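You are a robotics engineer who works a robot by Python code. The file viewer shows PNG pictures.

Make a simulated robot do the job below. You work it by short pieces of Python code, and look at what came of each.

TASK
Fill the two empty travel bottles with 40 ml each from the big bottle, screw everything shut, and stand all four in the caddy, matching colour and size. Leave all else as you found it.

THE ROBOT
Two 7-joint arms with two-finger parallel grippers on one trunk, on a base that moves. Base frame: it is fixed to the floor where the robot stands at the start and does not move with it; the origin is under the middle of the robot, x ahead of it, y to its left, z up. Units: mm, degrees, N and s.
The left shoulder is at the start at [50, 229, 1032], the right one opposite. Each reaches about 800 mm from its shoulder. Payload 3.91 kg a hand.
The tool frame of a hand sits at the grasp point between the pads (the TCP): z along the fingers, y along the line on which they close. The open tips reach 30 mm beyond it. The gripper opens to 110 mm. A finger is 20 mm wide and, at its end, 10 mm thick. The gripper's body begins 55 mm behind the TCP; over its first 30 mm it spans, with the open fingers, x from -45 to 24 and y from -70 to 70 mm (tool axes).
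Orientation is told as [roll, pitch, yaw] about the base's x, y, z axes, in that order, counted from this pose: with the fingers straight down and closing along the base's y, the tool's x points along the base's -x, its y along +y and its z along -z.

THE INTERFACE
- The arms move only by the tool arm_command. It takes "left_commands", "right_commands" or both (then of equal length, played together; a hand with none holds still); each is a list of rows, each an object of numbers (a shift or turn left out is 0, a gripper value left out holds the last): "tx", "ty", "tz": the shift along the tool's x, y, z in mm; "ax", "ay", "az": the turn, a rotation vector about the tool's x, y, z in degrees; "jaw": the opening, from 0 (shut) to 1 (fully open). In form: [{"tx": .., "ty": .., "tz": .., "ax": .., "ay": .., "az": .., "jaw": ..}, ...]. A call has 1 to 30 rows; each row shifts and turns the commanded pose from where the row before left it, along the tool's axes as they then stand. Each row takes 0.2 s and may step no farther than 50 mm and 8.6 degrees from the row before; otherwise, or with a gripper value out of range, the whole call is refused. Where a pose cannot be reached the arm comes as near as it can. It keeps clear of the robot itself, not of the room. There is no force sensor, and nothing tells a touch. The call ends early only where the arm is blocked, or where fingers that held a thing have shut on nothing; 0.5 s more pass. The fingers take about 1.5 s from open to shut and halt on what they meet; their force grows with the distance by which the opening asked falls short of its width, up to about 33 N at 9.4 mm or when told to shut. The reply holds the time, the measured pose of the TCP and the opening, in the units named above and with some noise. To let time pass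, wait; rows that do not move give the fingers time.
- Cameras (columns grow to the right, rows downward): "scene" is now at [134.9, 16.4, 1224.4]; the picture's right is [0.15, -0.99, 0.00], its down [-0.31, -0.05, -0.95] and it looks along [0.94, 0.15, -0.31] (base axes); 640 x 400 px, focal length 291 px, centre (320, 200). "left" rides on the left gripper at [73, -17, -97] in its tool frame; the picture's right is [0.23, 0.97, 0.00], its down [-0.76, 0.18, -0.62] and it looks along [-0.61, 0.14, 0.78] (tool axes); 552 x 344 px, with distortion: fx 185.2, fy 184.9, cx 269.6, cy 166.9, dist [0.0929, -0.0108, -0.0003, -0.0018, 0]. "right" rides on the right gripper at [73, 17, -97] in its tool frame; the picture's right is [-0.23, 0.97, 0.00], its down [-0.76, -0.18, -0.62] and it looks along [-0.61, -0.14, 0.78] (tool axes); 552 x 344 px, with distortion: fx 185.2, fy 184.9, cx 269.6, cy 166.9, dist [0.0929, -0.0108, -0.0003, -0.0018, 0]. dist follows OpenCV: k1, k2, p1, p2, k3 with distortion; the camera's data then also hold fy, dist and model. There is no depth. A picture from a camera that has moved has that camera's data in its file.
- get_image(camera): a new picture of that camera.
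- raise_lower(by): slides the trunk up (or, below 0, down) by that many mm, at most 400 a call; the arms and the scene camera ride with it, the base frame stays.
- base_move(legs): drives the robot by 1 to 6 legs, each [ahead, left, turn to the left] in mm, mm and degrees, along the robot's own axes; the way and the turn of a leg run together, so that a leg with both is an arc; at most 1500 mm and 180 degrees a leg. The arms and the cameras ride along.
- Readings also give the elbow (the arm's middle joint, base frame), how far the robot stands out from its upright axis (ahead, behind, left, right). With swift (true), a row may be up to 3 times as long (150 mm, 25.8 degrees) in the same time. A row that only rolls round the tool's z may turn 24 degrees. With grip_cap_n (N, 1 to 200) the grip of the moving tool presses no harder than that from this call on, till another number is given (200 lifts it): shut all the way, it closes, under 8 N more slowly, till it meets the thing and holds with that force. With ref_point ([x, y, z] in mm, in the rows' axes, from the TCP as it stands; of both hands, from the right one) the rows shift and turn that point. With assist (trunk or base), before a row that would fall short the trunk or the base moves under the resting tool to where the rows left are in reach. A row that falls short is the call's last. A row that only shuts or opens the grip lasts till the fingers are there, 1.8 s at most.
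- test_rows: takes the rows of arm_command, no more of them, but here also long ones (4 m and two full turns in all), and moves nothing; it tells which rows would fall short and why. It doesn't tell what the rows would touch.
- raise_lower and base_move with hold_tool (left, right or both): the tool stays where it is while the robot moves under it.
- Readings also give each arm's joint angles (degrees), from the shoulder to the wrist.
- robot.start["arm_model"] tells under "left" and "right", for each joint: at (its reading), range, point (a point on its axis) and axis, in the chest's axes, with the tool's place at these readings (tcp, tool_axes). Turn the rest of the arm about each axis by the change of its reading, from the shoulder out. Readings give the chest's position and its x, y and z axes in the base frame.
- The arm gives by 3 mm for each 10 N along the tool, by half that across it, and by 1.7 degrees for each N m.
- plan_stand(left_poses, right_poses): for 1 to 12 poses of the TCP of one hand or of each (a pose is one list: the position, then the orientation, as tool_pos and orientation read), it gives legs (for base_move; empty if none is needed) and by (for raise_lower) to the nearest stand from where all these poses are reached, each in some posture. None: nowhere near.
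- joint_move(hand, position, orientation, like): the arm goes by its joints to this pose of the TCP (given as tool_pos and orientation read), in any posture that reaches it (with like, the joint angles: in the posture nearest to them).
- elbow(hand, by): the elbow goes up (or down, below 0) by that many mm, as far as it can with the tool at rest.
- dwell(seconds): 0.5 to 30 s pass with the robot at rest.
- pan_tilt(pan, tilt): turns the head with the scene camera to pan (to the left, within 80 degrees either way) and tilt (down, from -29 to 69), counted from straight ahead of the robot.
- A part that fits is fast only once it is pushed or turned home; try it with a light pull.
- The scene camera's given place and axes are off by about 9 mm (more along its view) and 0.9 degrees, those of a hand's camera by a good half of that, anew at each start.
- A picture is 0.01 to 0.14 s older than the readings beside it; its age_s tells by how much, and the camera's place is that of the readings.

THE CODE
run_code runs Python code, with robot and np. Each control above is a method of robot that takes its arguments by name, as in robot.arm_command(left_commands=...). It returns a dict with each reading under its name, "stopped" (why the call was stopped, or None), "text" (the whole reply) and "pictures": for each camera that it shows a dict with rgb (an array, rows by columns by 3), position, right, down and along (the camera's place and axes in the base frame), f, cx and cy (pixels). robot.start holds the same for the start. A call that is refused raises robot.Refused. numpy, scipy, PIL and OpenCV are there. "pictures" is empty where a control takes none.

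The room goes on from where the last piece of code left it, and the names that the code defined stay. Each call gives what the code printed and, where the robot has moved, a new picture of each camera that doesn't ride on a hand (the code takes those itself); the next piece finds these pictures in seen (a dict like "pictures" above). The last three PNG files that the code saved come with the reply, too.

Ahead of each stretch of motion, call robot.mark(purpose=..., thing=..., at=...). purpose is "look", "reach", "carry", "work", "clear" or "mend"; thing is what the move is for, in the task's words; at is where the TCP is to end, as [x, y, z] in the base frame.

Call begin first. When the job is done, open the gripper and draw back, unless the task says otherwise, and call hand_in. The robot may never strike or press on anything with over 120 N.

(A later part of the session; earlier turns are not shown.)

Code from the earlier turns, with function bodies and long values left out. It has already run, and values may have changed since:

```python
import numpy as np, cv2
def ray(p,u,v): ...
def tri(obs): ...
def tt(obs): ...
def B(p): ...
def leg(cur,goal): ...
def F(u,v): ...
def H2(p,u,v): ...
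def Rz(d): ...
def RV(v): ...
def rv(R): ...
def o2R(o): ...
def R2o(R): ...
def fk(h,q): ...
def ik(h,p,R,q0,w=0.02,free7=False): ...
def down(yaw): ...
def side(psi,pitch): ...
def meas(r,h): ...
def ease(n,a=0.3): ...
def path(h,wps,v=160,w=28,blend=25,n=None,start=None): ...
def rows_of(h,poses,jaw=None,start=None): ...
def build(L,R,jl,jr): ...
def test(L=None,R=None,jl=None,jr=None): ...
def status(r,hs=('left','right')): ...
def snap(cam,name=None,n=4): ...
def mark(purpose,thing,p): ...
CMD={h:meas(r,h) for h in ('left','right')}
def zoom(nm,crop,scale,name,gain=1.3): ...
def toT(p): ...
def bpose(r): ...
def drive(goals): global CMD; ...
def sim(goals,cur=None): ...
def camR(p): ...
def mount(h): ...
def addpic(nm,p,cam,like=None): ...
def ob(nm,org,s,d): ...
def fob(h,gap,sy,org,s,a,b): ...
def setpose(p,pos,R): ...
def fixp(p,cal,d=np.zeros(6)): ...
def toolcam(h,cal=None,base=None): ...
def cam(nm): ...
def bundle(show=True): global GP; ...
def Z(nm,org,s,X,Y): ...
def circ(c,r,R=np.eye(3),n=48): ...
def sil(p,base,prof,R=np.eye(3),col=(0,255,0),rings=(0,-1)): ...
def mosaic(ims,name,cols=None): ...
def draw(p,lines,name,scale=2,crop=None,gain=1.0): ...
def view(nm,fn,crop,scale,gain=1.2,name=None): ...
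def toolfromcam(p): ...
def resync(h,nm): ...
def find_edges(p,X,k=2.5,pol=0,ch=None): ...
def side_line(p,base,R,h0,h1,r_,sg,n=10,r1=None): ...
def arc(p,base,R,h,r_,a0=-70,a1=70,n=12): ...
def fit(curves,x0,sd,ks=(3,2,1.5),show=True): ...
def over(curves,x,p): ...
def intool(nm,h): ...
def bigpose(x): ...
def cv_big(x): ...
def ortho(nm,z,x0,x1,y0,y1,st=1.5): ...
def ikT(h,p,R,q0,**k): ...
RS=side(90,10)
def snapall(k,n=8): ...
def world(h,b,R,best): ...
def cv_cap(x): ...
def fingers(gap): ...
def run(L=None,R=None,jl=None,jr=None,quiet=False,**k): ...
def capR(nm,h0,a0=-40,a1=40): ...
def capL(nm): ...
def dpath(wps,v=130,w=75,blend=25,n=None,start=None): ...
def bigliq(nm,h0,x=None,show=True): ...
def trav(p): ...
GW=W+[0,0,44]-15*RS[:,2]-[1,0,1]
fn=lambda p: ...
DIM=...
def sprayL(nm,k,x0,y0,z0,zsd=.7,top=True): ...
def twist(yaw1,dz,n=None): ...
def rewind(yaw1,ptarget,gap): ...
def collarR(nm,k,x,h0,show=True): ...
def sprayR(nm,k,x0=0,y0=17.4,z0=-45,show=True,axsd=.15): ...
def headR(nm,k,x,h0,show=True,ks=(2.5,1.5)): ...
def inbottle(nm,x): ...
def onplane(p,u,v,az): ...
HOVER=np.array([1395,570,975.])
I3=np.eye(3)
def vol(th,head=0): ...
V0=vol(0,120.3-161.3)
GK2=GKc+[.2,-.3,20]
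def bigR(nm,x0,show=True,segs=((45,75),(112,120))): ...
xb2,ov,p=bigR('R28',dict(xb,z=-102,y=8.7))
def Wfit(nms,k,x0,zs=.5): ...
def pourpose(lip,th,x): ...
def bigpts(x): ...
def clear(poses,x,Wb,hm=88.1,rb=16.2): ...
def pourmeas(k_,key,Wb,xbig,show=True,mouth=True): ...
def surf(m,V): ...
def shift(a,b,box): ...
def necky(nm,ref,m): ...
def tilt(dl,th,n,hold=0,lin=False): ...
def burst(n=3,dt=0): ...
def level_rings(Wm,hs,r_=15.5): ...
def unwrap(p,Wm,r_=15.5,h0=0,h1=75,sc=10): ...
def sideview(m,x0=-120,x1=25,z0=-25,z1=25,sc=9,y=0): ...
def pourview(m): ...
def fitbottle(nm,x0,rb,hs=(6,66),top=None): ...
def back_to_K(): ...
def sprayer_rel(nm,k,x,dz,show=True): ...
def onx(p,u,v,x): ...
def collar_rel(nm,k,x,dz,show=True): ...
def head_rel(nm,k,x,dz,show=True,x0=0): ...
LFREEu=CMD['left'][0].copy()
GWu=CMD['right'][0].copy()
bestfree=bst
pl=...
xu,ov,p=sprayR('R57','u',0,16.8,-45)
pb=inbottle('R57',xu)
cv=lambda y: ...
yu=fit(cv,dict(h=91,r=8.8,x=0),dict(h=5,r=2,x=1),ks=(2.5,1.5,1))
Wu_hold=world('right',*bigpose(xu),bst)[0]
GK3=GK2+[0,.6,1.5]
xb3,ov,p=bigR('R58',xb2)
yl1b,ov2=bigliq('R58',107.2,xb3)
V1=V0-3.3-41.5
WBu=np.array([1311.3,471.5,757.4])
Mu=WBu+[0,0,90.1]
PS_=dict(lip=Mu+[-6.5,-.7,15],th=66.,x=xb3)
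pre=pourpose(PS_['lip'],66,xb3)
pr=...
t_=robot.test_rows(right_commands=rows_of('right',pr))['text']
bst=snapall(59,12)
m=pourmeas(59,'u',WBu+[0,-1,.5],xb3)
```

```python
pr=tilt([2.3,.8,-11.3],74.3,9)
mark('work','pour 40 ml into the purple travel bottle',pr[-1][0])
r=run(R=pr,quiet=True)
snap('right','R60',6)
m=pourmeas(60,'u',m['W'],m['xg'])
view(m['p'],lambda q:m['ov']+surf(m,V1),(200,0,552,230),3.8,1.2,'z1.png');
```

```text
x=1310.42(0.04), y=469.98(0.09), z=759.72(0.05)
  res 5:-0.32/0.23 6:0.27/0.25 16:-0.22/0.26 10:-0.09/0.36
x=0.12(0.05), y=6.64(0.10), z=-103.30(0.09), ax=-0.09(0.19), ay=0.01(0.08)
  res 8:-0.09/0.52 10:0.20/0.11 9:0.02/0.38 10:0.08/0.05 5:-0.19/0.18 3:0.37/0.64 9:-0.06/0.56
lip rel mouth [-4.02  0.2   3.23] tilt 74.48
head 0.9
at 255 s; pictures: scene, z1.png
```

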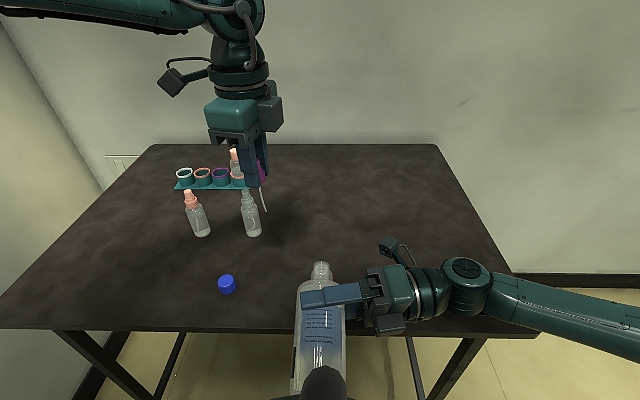

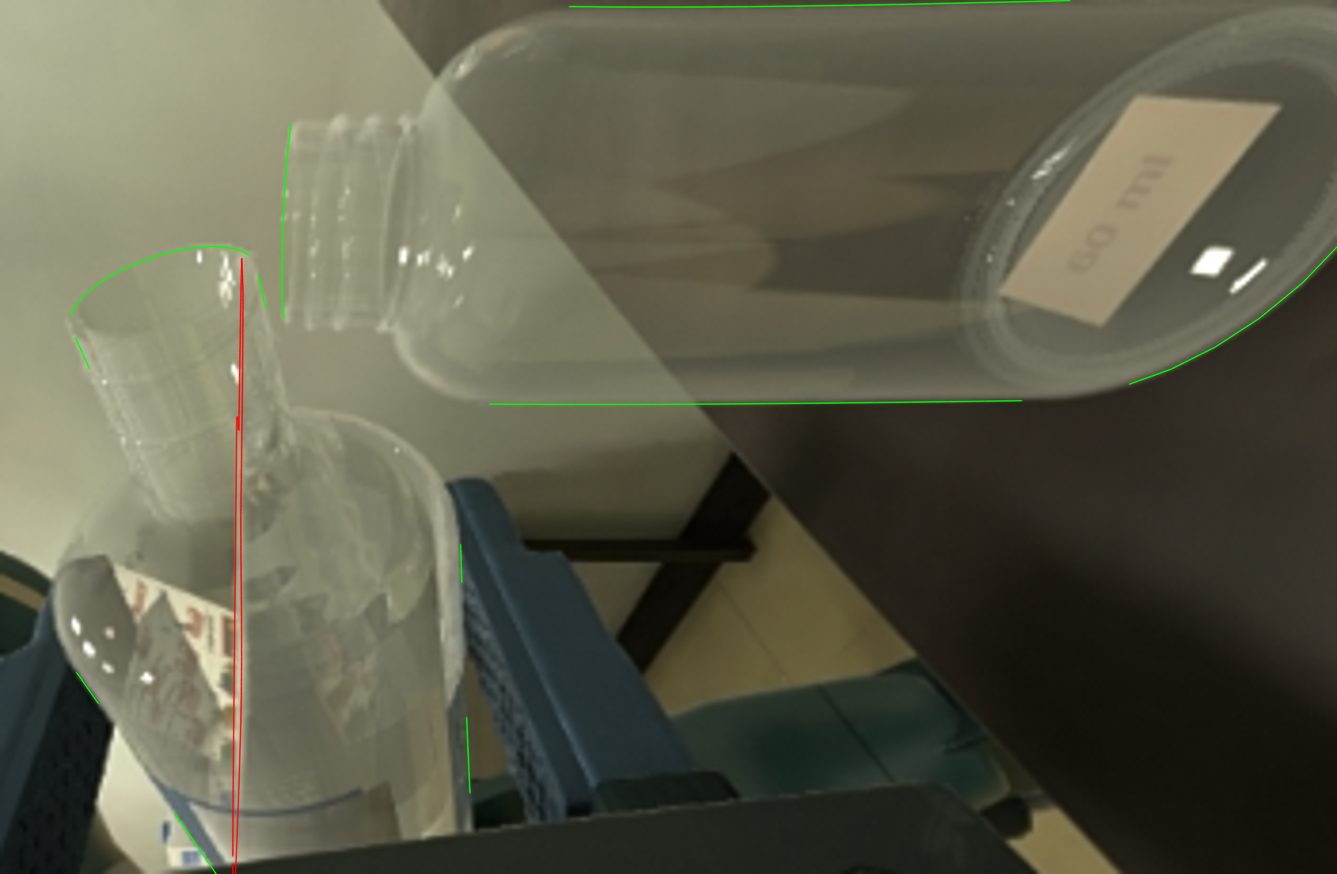

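```python
def pourview(m,r_=16.35):
    print('poured by head',{h:round(float(V1-vol(m['th'],h)),1) for h in (3,4,5,6,7)})
    a=np.vstack([draw(m['p'],[],None,2.5,(200,0,552,135),1.3),sideview(m,x0=-72.75,x1=25.02,z0=-20,z1=22)[:,:880]])
    mosaic([a,unwrap(m['p'],m['W'],r_)],'z1.png')
pr=tilt([0,0,0],76.7,10,lin=True)+tilt([0,0,0],77.3,5,lin=True)+tilt([0,0,0],78.1,15,lin=True)
r=run(R=pr,quiet=True)
snap('right','R61',1);print(r['t'])
m=pourmeas(61,'u',m['W'],m['xg'],show=False);pourview(m)
```

```text
262.0
lip rel mouth [-5.01  0.8   2.8 ] tilt 78.04
poured by head {3: 21.6, 4: 14.0, 5: 6.5, 6: -0.9, 7: -8.0}
at 262 s; pictures: scene, z1.png
```

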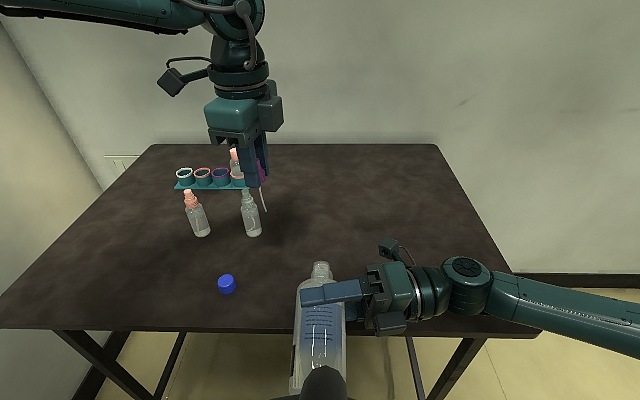

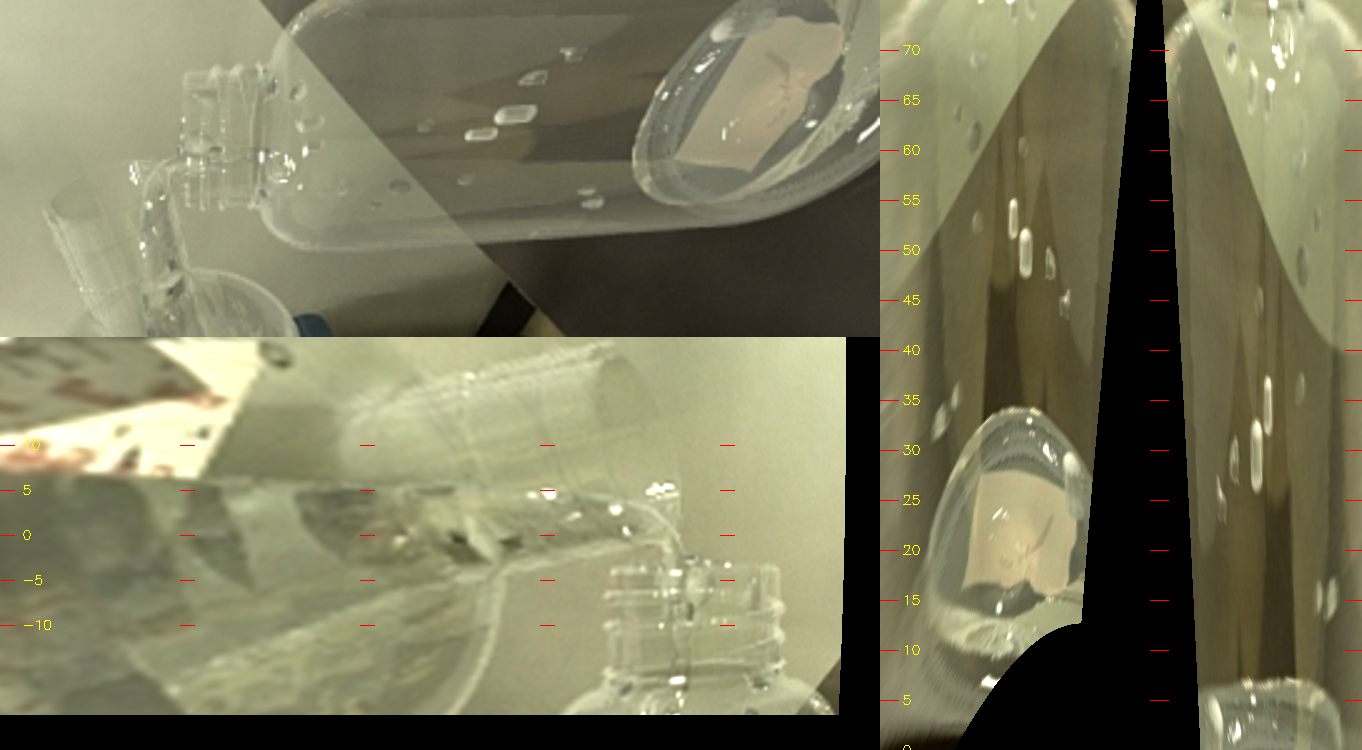

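```python
r=run(R=tilt([.4,-.2,0],78.6,5,lin=True)+tilt([0,0,0],79.9,21,lin=True),quiet=True)
snap('right','R62',1);print(r['t'])
m=pourmeas(62,'u',m['W'],m['xg'],show=False);pourview(m)
```

```text
269.8
lip rel mouth [-4.98 -0.42  4.64] tilt 79.96
poured by head {3: 44.9, 4: 36.8, 5: 28.7, 6: 20.8, 7: 13.0}
at 270 s; pictures: scene, z1.png
```

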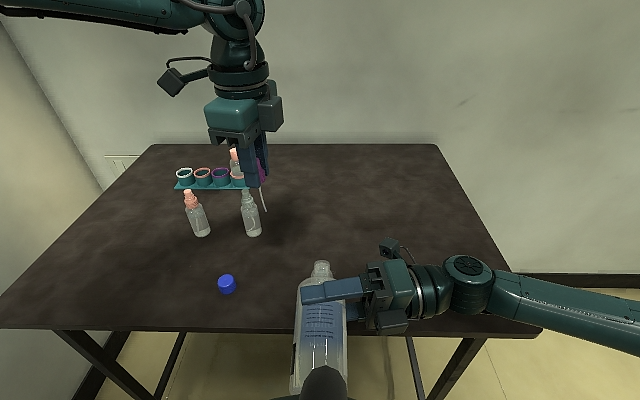

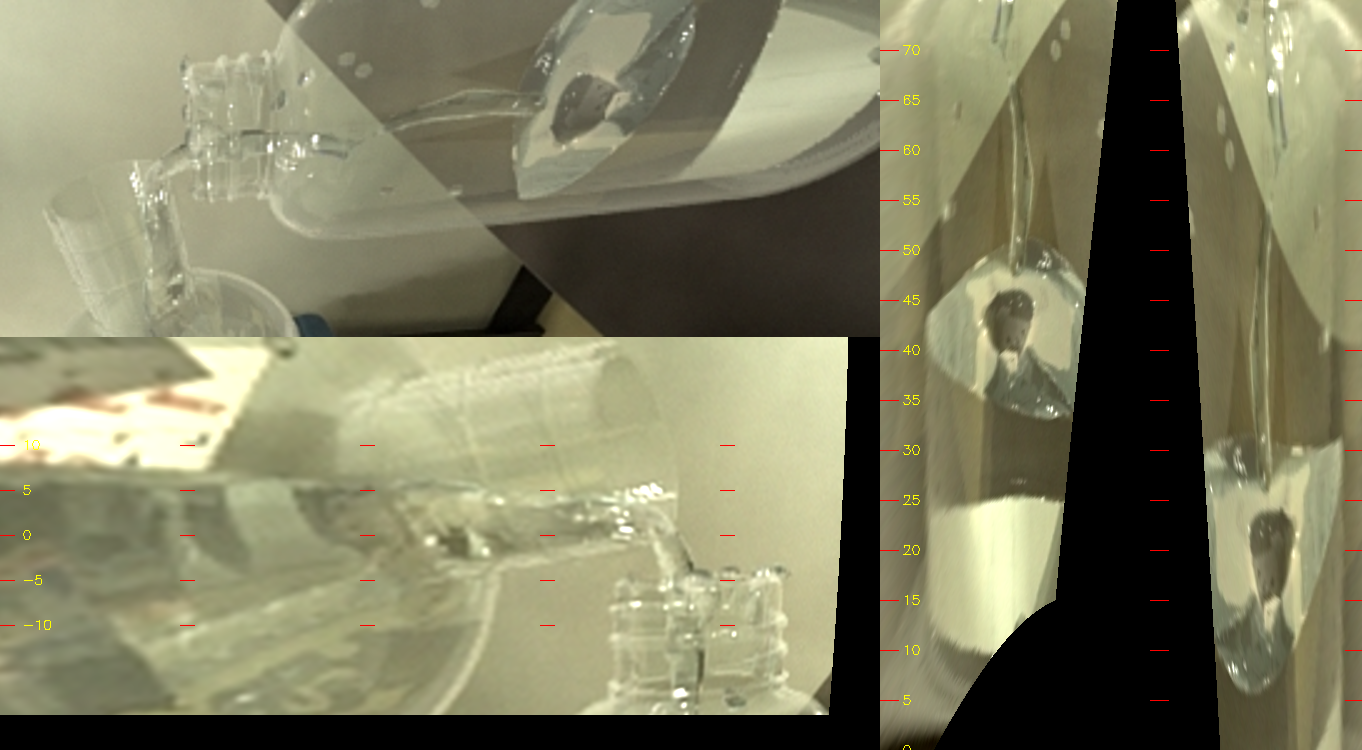

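```python
r=run(R=tilt([.2,0,-.6],80.5,4,lin=True),quiet=True)
snap('right','R63',1);print(r['t'])
m=pourmeas(63,'u',m['W'],m['xg'],show=False);pourview(m)
```

```text
273.4
lip rel mouth [-5.44  1.47  3.27] tilt 80.77
poured by head {3: 55.2, 4: 47.0, 5: 38.8, 6: 30.7, 7: 22.6}
at 273 s; pictures: scene, z1.png
```

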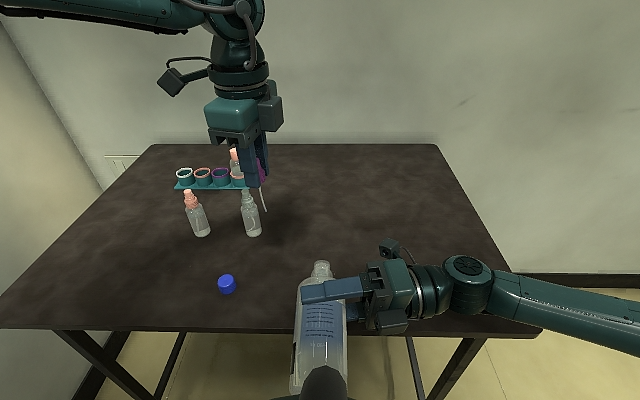

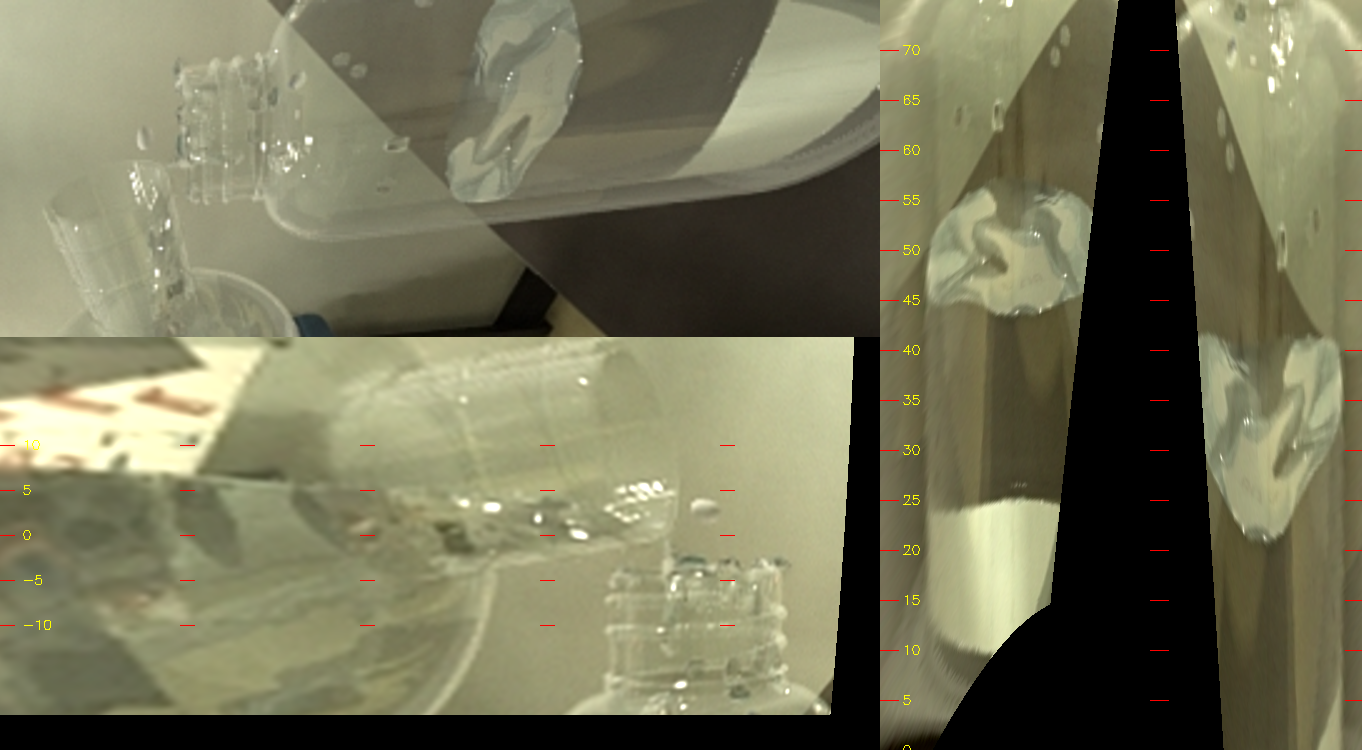

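```python
r=run(R=tilt([0,0,3.5],69,8,hold=3),quiet=True)
snap('right','R64',4);print(r['t'])
m=pourmeas(64,'u',m['W'],m['xg'],show=False);pourview(m)
```

```text
278.2
lip rel mouth [-4.31 -0.27  6.83] tilt 69.29
poured by head {3: -43.3, 4: -47.4, 5: -51.3, 6: -55.1, 7: -58.6}
at 278 s; pictures: scene, z1.png
```

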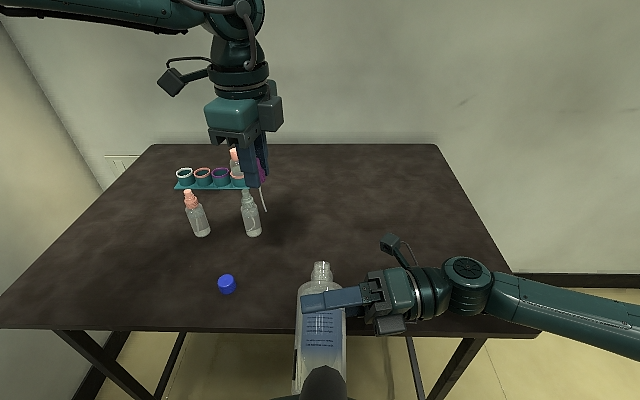

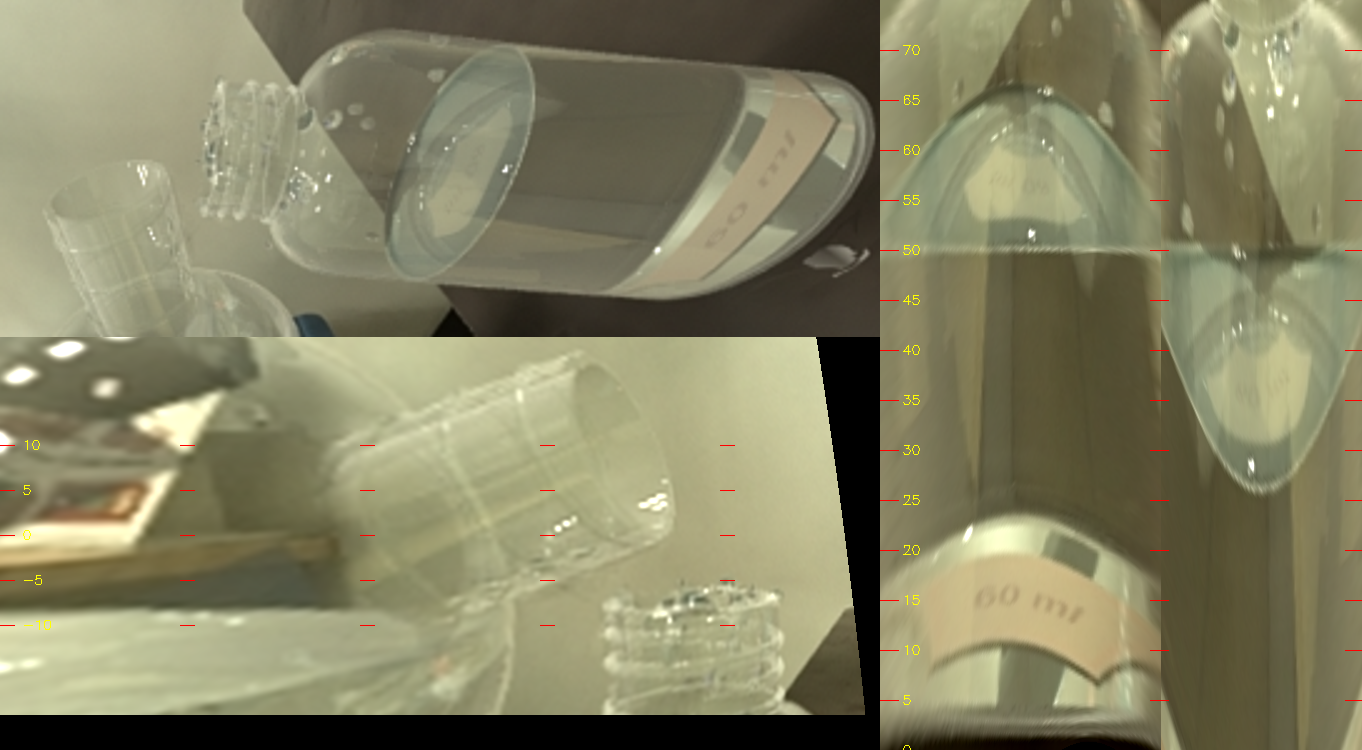

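```python
pr=path('right',[pourpose(PS_['lip']+[-4,-2,13],59,PS_['x']),([1236,436,883],RV([0,38,0])@RS),([1288,385,892],RV([0,12,0])@RS),([1405,385,888],RS),(GK3+[0,-6,20],RS),(GK3+[0,0,-.9],RS)],blend=35,n=30)
print(clear(pr,xb3,WBu,90.1,17.1))
mark('carry','big bottle',GK3)
r=run(R=pr)
bst=snapall(65,10)
x,ov,p=bigR('R65',xb3)
yl2,ov2=bigliq('R65',93.6,x)
print('poured',np.pi*31.3**2*(yl1b['h']-yl2['h'])/1000)
mosaic([view(p,lambda q:ov+ov2,(150,0,370,240),3,1.2),view('L65',None,(185,85,305,185),5,1.6)],'z1.png')
mosaic([view('S65',None,(240,165,290,225),10,1.5),view('R65',None,(170,0,250,100),6,1.3)],'z2.png')
```

```text
[[ 3.  4.  5.  7. 10. 10. 13. 15. 16. 20. 23. 22. 22. 25. 32. 36. 34. 31.
  32. 40. 56. 61. 61. 61. 65. 68. 67. 65. 65. 65.]
 [23. 23. 24. 25. 26. 28. 31. 38. 46. 55. 60. 52. 40. 31. 26. 27. 28. 29.
  29. 29. 29. 28. 26. 23. 21. 17. 10.  4.  1.  0.]]
t 284.7
right pos [1438.96  460.4   857.7 ] err [-0.94 -0.9   0.  ] rot err [ 0.31  0.39 -0.13] gap 64.2 q [58.1, 30.4, -66.0, 80.9, 137.9, -48.9, 101.1] elbow [1206.16   83.41  891.5 ]
right best-cmd [-0.7  -1.37  0.74] [ 0.26  0.39 -0.1 ]
left best-cmd [-0.66 -1.4   2.8 ] [ 0.27 -0.11 -0.28]
x=0.11(0.04), y=6.65(0.09), z=-102.81(0.06), ax=-0.02(0.18), ay=-0.16(0.08)
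  res 8:-0.30/0.38 10:0.14/0.06 10:0.08/0.18 10:-0.09/0.09 5:-0.53/0.18 4:0.47/0.08 13:0.01/0.21
h=94.26(0.14), r=31.28(0.08)
  res 20:0.06/0.80 8:-0.01/0.43 7:0.11/0.44
poured 39.21497257873967
at 285 s; pictures: scene, z1.png, z2.png
```

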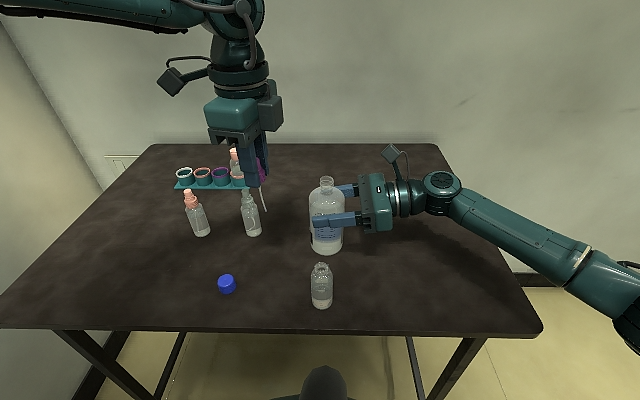

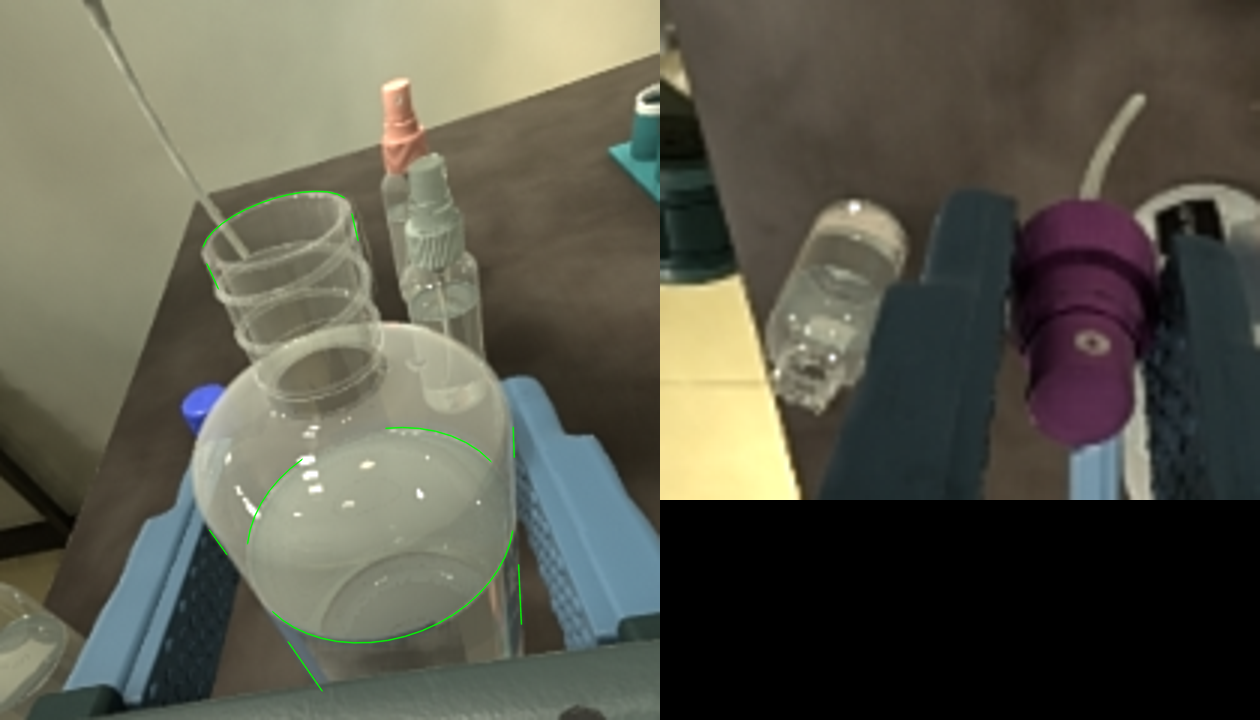

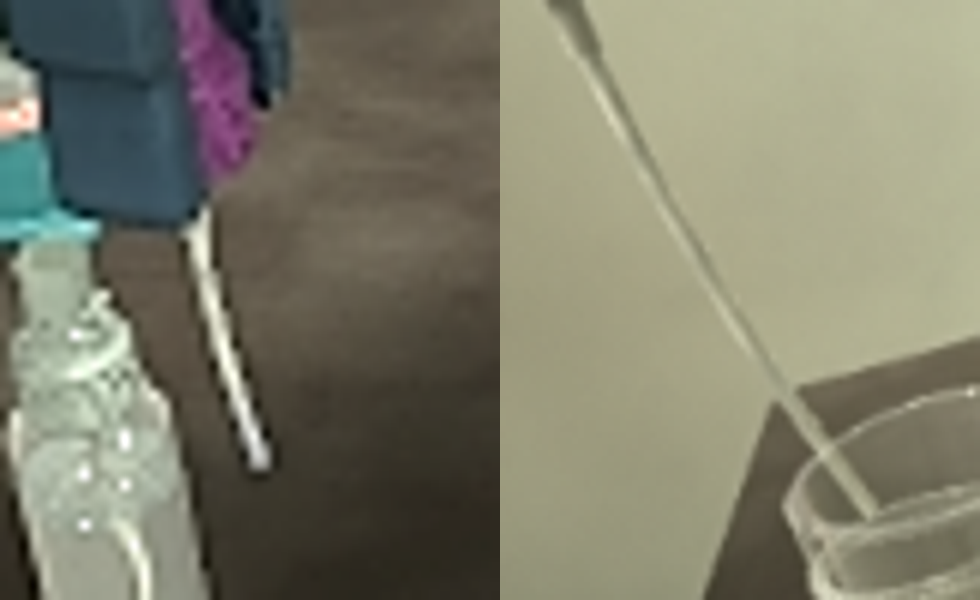

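```python
tip,res=tri([Z('S65',(240,165),10,260,466),Z('R65',(170,0),6,872-500,514),Z('L65',(185,85),5,1139-660,98)])
TIPu=tip-bst['left'][0];print(TIPu,res)
def ony(p,u,v,y): o,d=ray(p,u,v);return o+d*(y-o[1])/d[1]
print(np.array([ony(*Z('R65',(170,0),6,u-500,v),bst['left'][0][1]-1)-bst['left'][0] for u,v in [(595,55),(650,175),(715,285),(790,400)]]))
assert max(res)<2 and np.linalg.norm(TIPu[:2])<16
mark('reach','purple travel bottle',GWu)
GK3now=CMD['right'][0].copy();Kbig=world('right',*bigpose(x),bst)[0]
pr=[CMD['right']]+path('right',[(GK2+[0,-80,0],RS),(GW+[0,-72,14],RS),(GWu+[0,.5,1],RS)],v=95,blend=35)
pl=[CMD['left']]*4+dpath([(Mu+[0,0,14]-TIPu-[-1.3,-1,2.5],258)],n=len(pr)-4)
r=run(L=pl,R=pr,jr={0:86,9:56})
bst=snapall(66,8)
x,ov,p=sprayR('R66','u',0,16,-44)
mosaic([view(p,lambda q:ov,(175,0,335,215),3,1.3),view('L66',None,(225,55,315,205),4.3,1.5),view('S66',None,(295,205,350,315),8,1.5)],'z1.png')
```

```text
[  11.7     0.44 -104.83] [1.0, 0.8, 0.8]
[[  1.95  -1.   -45.67]
 [  2.02  -1.   -57.22]
 [  4.05  -1.   -69.83]
 [  7.54  -1.   -85.4 ]]
t 288.9
left pos [1298.85  470.91  966.5 ] err [-2.05 -1.15  2.67] rot err [-0.27  0.16 -0.3 ] gap 22.6 q [138.1, 13.3, -119.4, 105.1, -45.3, 68.7, 150.1] elbow [1200.89  739.38 1252.5 ]
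right pos [1311.    454.57  804.3 ] err [-0.5  -1.16  1.7 ] rot err [0.2  0.22 0.08] gap 56.1 q [44.4, 43.7, -70.2, 107.2, 133.7, -33.7, 98.4] elbow [1136.65   28.75  866.4 ]
right best-cmd [-0.46 -1.06  1.68] [0.18 0.26 0.12]
left best-cmd [-1.69 -1.74  3.21] [-0.22  0.22 -0.28]
x=0.96(0.06), y=15.60(0.26), z=-46.47(0.53), ax=-0.13(0.21), ay=-0.30(0.11), rb=17.00(0.02)
  res 12:-0.01/0.10 8:-0.14/0.18 8:0.12/0.10 8:0.14/0.09 8:-0.14/0.15
at 289 s; pictures: scene, z1.png
```

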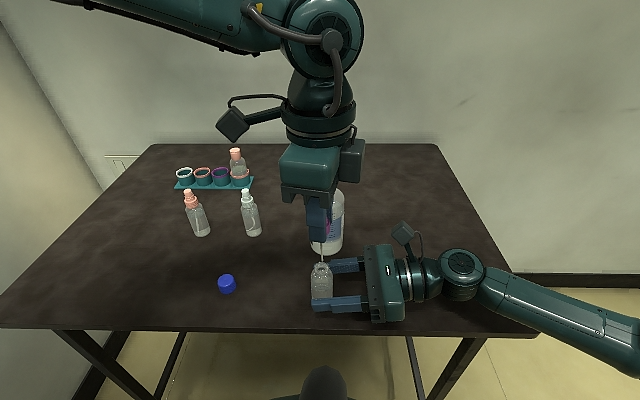

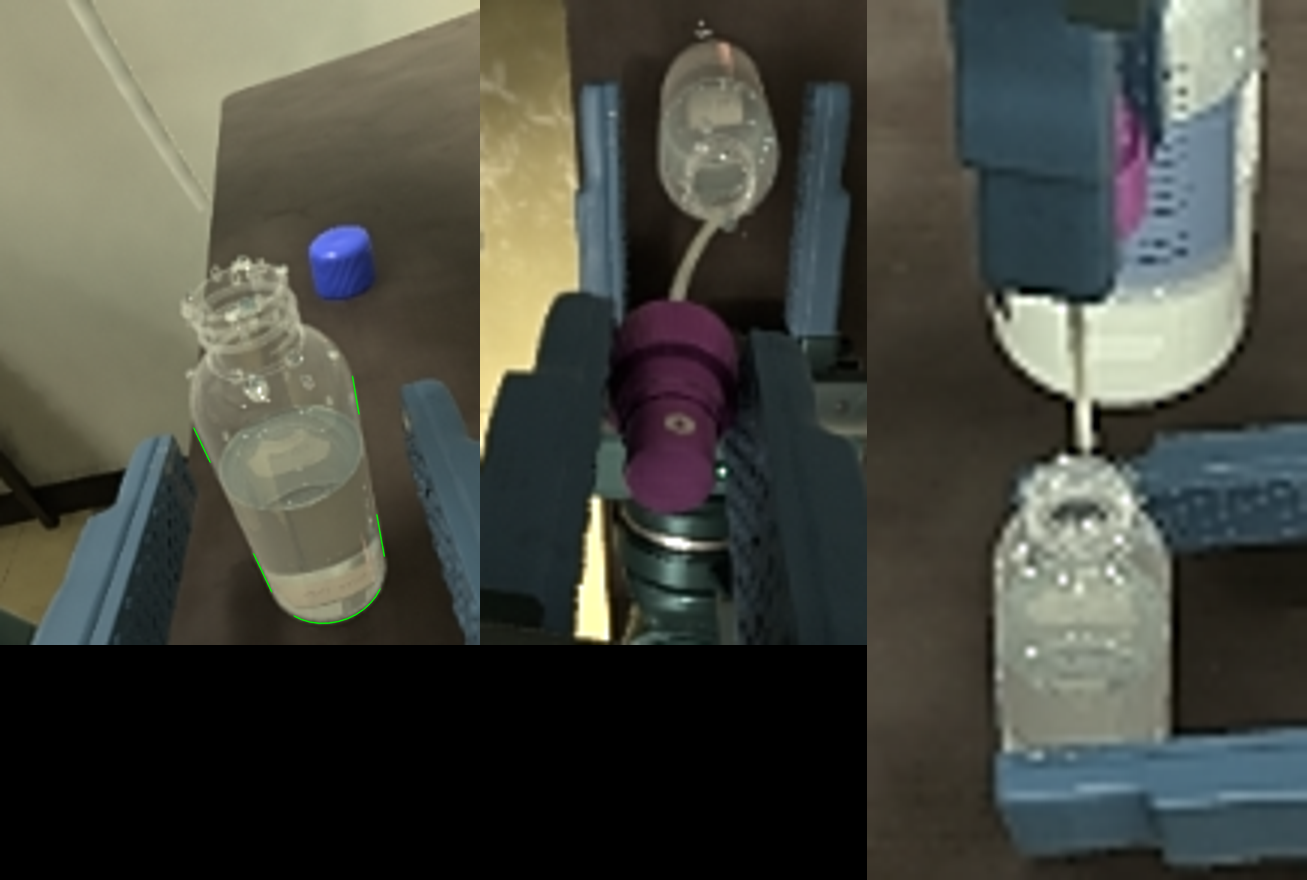

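```python
mark('carry','sprayer of the purple travel bottle',LFREEu)
c_=CMD['left'][0].copy();A0=c_+[12.3,.4,-14.5];A1=np.array([A0[0],A0[1],LFREEu[2]+6.5])
pr=[(CMD['right'][0]+[.7,0,0],RS)]*2
pl=[CMD['left']]*2+dpath([(A0+[-11.7,0,0],258),(A0+[-6,0,-19],258),(A0+[-2.5,0,-35],258),(A0+[0,0,-48],258),(A1,258)],v=33,blend=6)
r=run(L=pl,R=pr,jr={1:0})
bst=snapall(67,8)
xu2,ov,p=sprayR('R67','u',0,15.7,-46.5,axsd=1)
DIM['u'].update(top=114.4,rh=7.0)
x54,_,_=sprayR('R54','u',0,16.5,-45.5,axsd=1,show=False);head_rel('R54','u',x54,3)
def collar_rel(nm,k,x,dz,show=True):
    p=inbottle(nm,x);d=DIM[k]
    def cv(y):
        b=np.array([y['x'],y['y'],y['z']])
        return [(p,side_line(p,b,I3,d['c0']+1,d['c0']+12,d['rc'],-1),0,1),(p,arc(p,b,I3,d['c0'],d['rc'],-50,15),0,1)]
    y=fit(cv,dict(x=0,y=0,z=dz),dict(x=2,y=.01,z=3),ks=(4,2,1.2),show=show);return y,over(cv,y,p),p
collar_rel('R54','u',x54,2.9)
y,ov,p=collar_rel('R67','u',xu2,14)
sprayL('L54','u',0,0,-113.2,top=False);sprayL('L56','u',0,0,-117.6,top=False);x,ovl,pl_=sprayL('L67','u',0,0,-117.6-(bst['left'][0][2]-bestfree['left'][0][2]),top=False)
mosaic([view(p,lambda q:ov,(185,0,325,175),5,1.3),view(pl_,lambda q:ovl,(215,55,325,205),5.5,1.5)],'z1.png')
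```

```text
t 292.7
left pos [1312.68  472.68  879.9 ] err [-0.52  0.21  1.08] rot err [-0.12 -0.08 -0.2 ] gap 22.6 q [130.4, 9.8, -126.4, 107.4, -53.6, 57.3, 153.1] elbow [1233.83  720.86 1221.  ]
right pos [1311.53  454.53  804.  ] err [-0.67 -1.2   1.4 ] rot err [0.2  0.26 0.18] gap 33.4 q [44.4, 43.7, -70.2, 107.0, 133.7, -33.8, 98.4] elbow [1133.32   27.99  863.3 ]
right best-cmd [ 0.37 -1.36  1.42] [0.18 0.26 0.18]
left best-cmd [-0.6   0.16  0.75] [-0.14 -0.14 -0.25]
x=0.01(0.07), y=16.48(0.27), z=-47.46(0.72), ax=0.04(0.48), ay=0.47(0.13), rb=17.00(0.02)
  res 12:-0.04/0.45 8:0.18/0.18 8:-0.05/0.21 8:0.08/0.11 8:0.04/0.29
x=-1.08(0.09), y=2.44(0.46), z=1.90(0.11)
  res 10:0.01/0.10 10:0.07/0.34 10:-0.06/0.47
x=-0.42(0.06), y=-0.00(0.01), z=5.43(0.07)
  res 9:0.03/0.09 12:-0.02/0.32
x=0.60(0.05), y=-0.00(0.01), z=15.29(0.06)
  res 9:0.04/0.13 12:-0.03/0.33
x=0.84(0.32), y=0.80(0.12), z=-113.15(0.70), rb=17.20(0.14), rh=7.00(0.50)
  res 12:-0.03/0.22 8:-0.05/0.16 8:-0.16/0.35
x=-0.29(0.31), y=-0.19(0.11), z=-117.60(0.69), rb=17.07(0.13), rh=7.00(0.50)
  res 12:-0.10/0.27 8:-0.03/0.12 8:-0.12/0.29
x=0.63(0.32), y=-1.01(0.11), z=-123.08(0.70), rb=17.19(0.15), rh=7.00(0.50)
  res 12:-0.05/0.17 8:0.12/0.51 8:-0.02/0.17
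at 293 s; pictures: scene, z1.png
```

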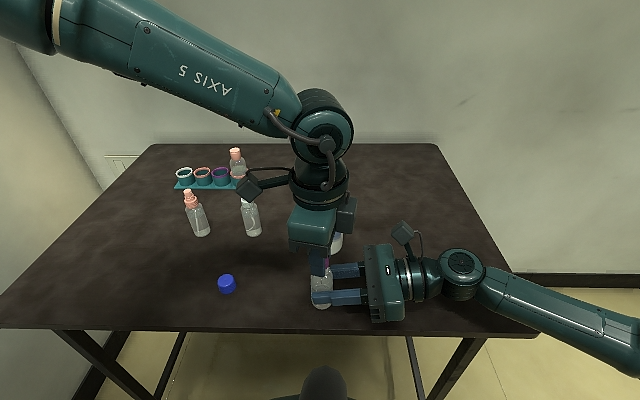

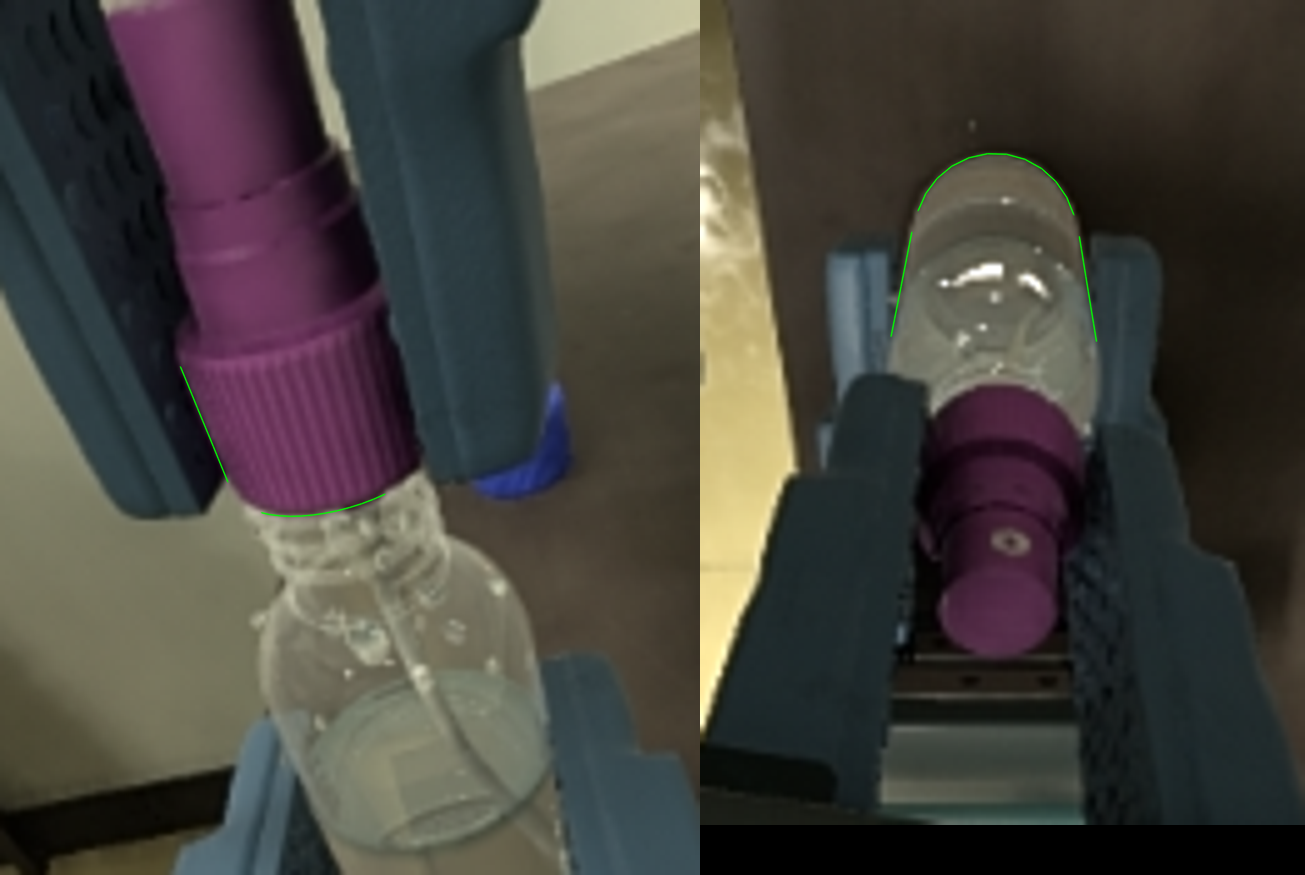

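```python
A2=A1+[-.9,-.6,-9]
mark('work','screw the purple travel bottle shut',A2)
pl=dpath([(A1+[-.9,-.6,-2],258),(A2,258)],n=6,blend=2)
r=run(L=pl+[pl[-1]])
bst=snapall(68,4);x68,_,_=sprayR('R68','u',0,16.4,-47.4,show=False);h,o=headR('R68','u',x68,119.8,ks=(4,2))
im0=view(intool('R68','right'),lambda q:o,(195,0,325,215),4,1.3)
if bst['left'][0][2]-A2[2]<3.5:
    r=run(L=twist(-68,-2.3))
    bst=snapall(69,6);x69,_,_=sprayR('R69','u',0,16.4,-47.4,show=False);h,o=headR('R69','u',x69,h-2.8)
    mosaic([im0,view(intool('R69','right'),lambda q:o,(195,0,325,215),4,1.3)],'z1.png')
else: mosaic([im0],'z1.png')
```

```text
t 294.2
left pos [1312.42  471.54  879.1 ] err [ 0.12 -0.33  9.28] rot err [-0.4  -0.43 -0.2 ] gap 22.6 q [130.3, 9.7, -126.6, 107.8, -54.1, 56.5, 153.7] elbow [1232.33  719.   1222.5 ]
right best-cmd [-0.41 -1.21  1.43] [0.52 0.12 0.04]
left best-cmd [-0.63 -0.61  9.5 ] [-0.42 -0.44 -0.21]
h=119.80(5.00)
  res 0
at 294 s; pictures: scene, z1.png
```

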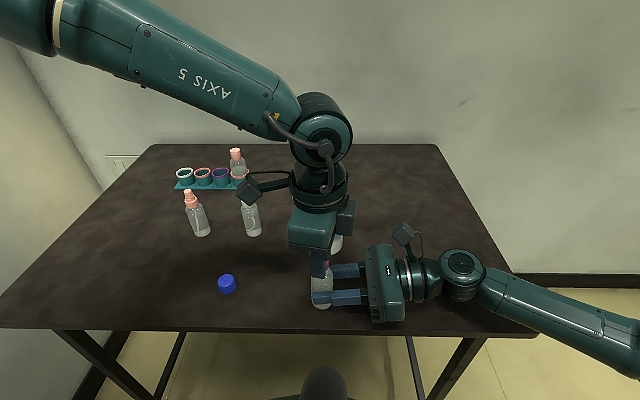

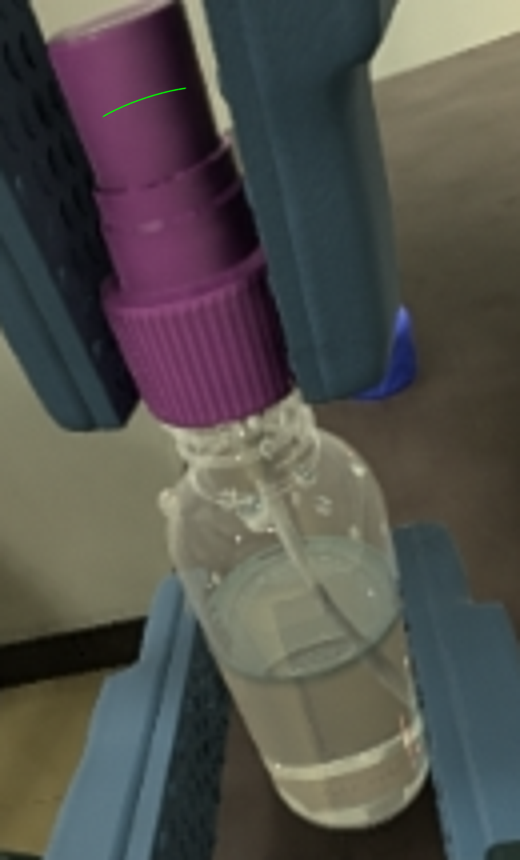

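```python
bst=snapall(69,10)
x69,ov,p=sprayR('R69','u',0,16.4,-48,axsd=1)
y,ov2,p=collar_rel('R69','u',x69,14)
x,ovl,pl_=sprayL('L69','u',0,0,-117.6-(bst['left'][0][2]-bestfree['left'][0][2]),top=False)
mosaic([view('R56',None,(210,50,300,140),5,1.4),view('R67',None,(210,50,300,140),5,1.4),view('R69',None,(210,50,300,140),5,1.4)]+[view(n_,None,(235,75,305,185),6.4,1.6) for n_ in ('L56','L67','L69')],'z1.png',3)
```

```text
right best-cmd [-0.41 -1.21  1.43] [0.52 0.12 0.04]
left best-cmd [-0.63 -0.61  9.5 ] [-0.42 -0.44 -0.21]
x=0.02(0.07), y=16.46(0.27), z=-47.65(0.70), ax=0.22(0.48), ay=0.49(0.13), rb=17.00(0.02)
  res 12:-0.03/0.44 8:0.14/0.12 8:-0.06/0.22 8:0.10/0.12 8:0.15/0.52
x=-0.23(0.05), y=0.00(0.01), z=13.81(0.05)
  res 10:0.04/0.27 12:0.02/0.20
x=0.58(0.32), y=-0.22(0.11), z=-122.80(0.70), rb=17.42(0.15), rh=7.00(0.50)
  res 12:-0.05/0.14 7:0.10/0.41 8:-0.03/0.18
at 294 s; pictures: z1.png
```

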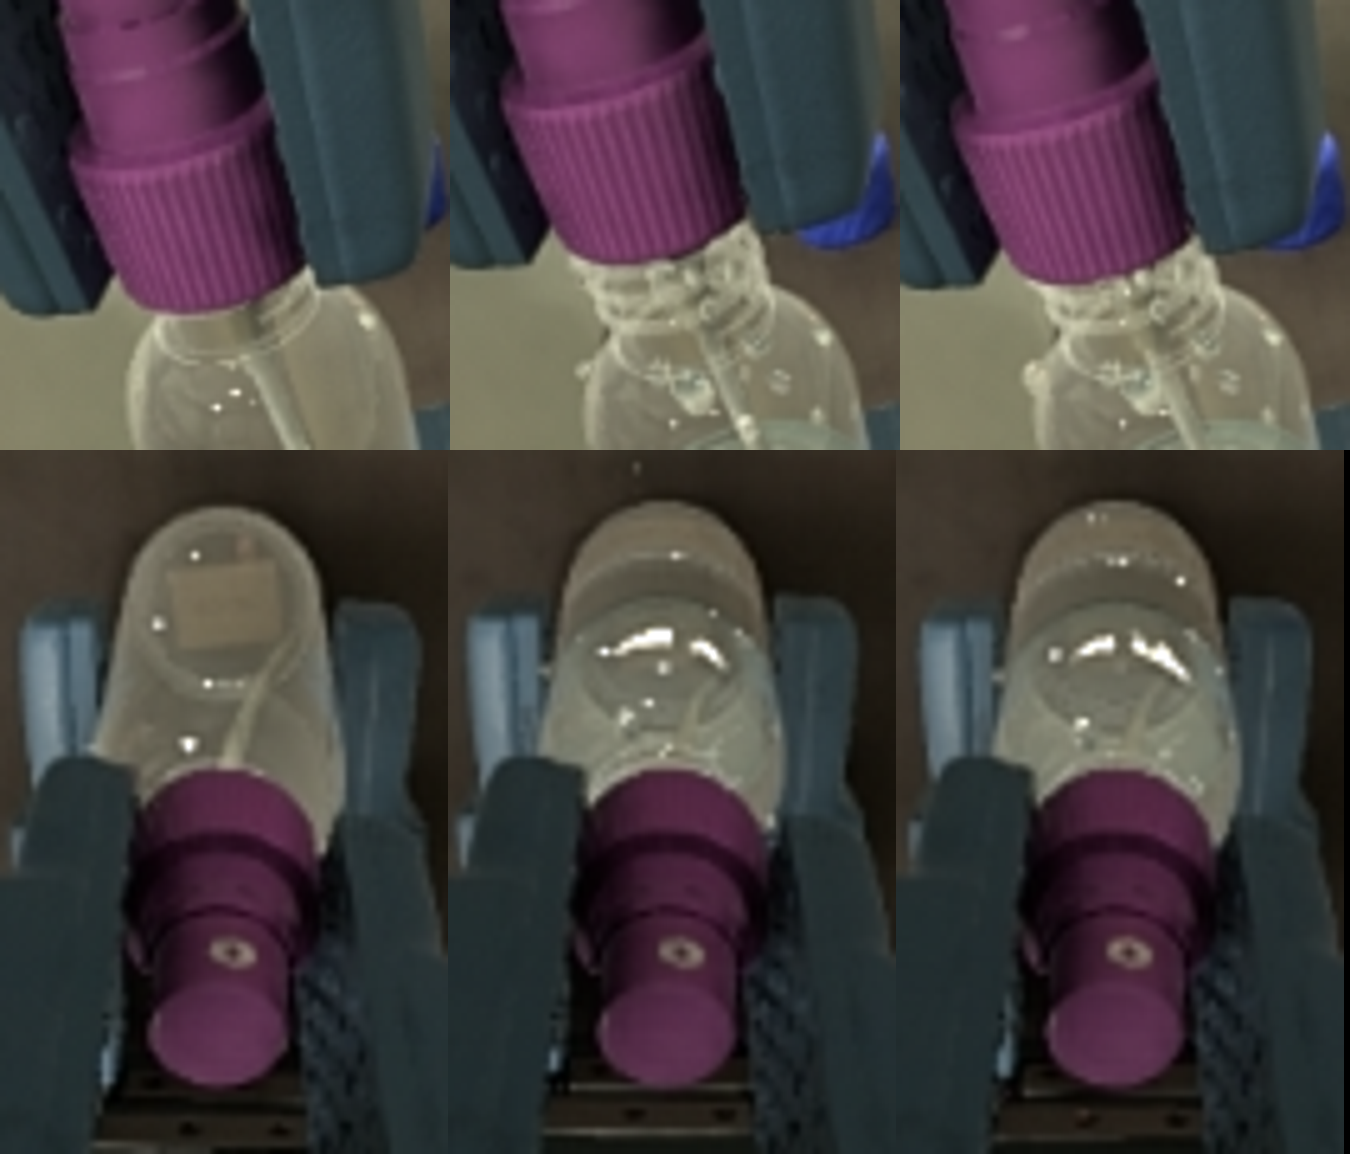

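```python
print('finger',shift('S56','S69',(305,250,324,270)),'hand',shift('S56','S69',(286,212,335,250)),'bottle',shift('S56','S69',(308,302,334,313)))
mark('mend','sprayer of the purple travel bottle',A2)
A3=A2+[-.1,-1.5,6.5]
pl=dpath([(A2+[0,-.3,6.5],258),(A3,258)],n=5,blend=1)
r=run(L=pl+[pl[-1]])
bst=snapall(70,6)
y,ov2,p=collar_rel('R70','u',x69,12.5)
x,ovl,pl_=sprayL('L70','u',0,0,-117.6-(bst['left'][0][2]-bestfree['left'][0][2]),top=False)
mosaic([view(n_,None,(210,50,300,140),5,1.4) for n_ in ('R69','R70')],'z1.png')
```

```text
finger [-1.09 -1.4 ] hand [-0.88 -1.76] bottle [ 0.22 -0.43]
t 295.5
left pos [1310.83  469.97  878.8 ] err [-1.38 -0.39  2.48] rot err [-0.02 -0.1  -0.3 ] gap 22.6 q [130.3, 9.3, -126.4, 107.5, -53.7, 57.0, 153.7] elbow [1233.2   720.54 1220.7 ]
right best-cmd [-0.57 -1.28  2.19] [0.17 0.24 0.21]
left best-cmd [-1.41 -0.8   1.98] [-0.03 -0.13 -0.29]
x=-1.35(0.06), y=-0.00(0.01), z=12.05(0.05)
  res 8:0.03/0.08 12:0.01/0.15
x=-1.20(0.32), y=0.27(0.11), z=-121.82(0.70), rb=17.30(0.15), rh=7.00(0.50)
  res 12:-0.07/0.17 8:0.12/0.46 8:-0.03/0.22
at 296 s; pictures: scene, z1.png
```

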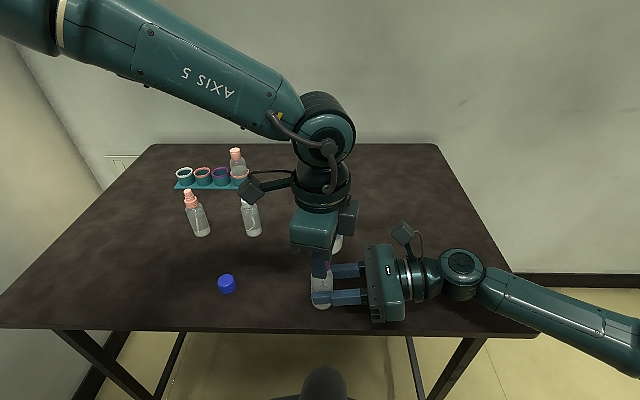

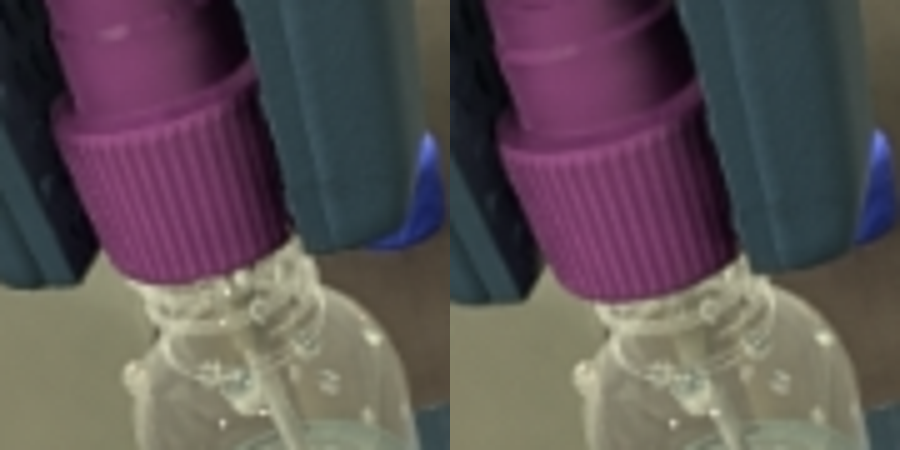

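```python
A4=A3+[.4,.3,-4]
mark('work','screw the purple travel bottle shut',A4)
r=run(L=dpath([(A4,258)],n=4))
bst=snapall(71,4)
y,ov2,p=collar_rel('R71','u',x69,9)
mosaic([view(n_,None,(210,50,300,140),5,1.4) for n_ in ('R70','R71')],'z1.png')
```

```text
t 297.3
left pos [1310.99  470.44  873.7 ] err [-1.61 -0.22  1.38] rot err [-0.12 -0.08 -0.3 ] gap 22.6 q [129.9, 9.1, -126.8, 107.5, -54.1, 56.4, 153.8] elbow [1230.93  714.24 1217.6 ]
right best-cmd [-0.41 -1.49  1.99] [0.14 0.29 0.18]
left best-cmd [-1.52 -1.26  1.61] [-0.1  -0.14 -0.31]
x=-1.22(0.06), y=-0.00(0.01), z=8.42(0.05)
  res 9:0.00/0.14 12:0.00/0.10
at 298 s; pictures: scene, z1.png
```

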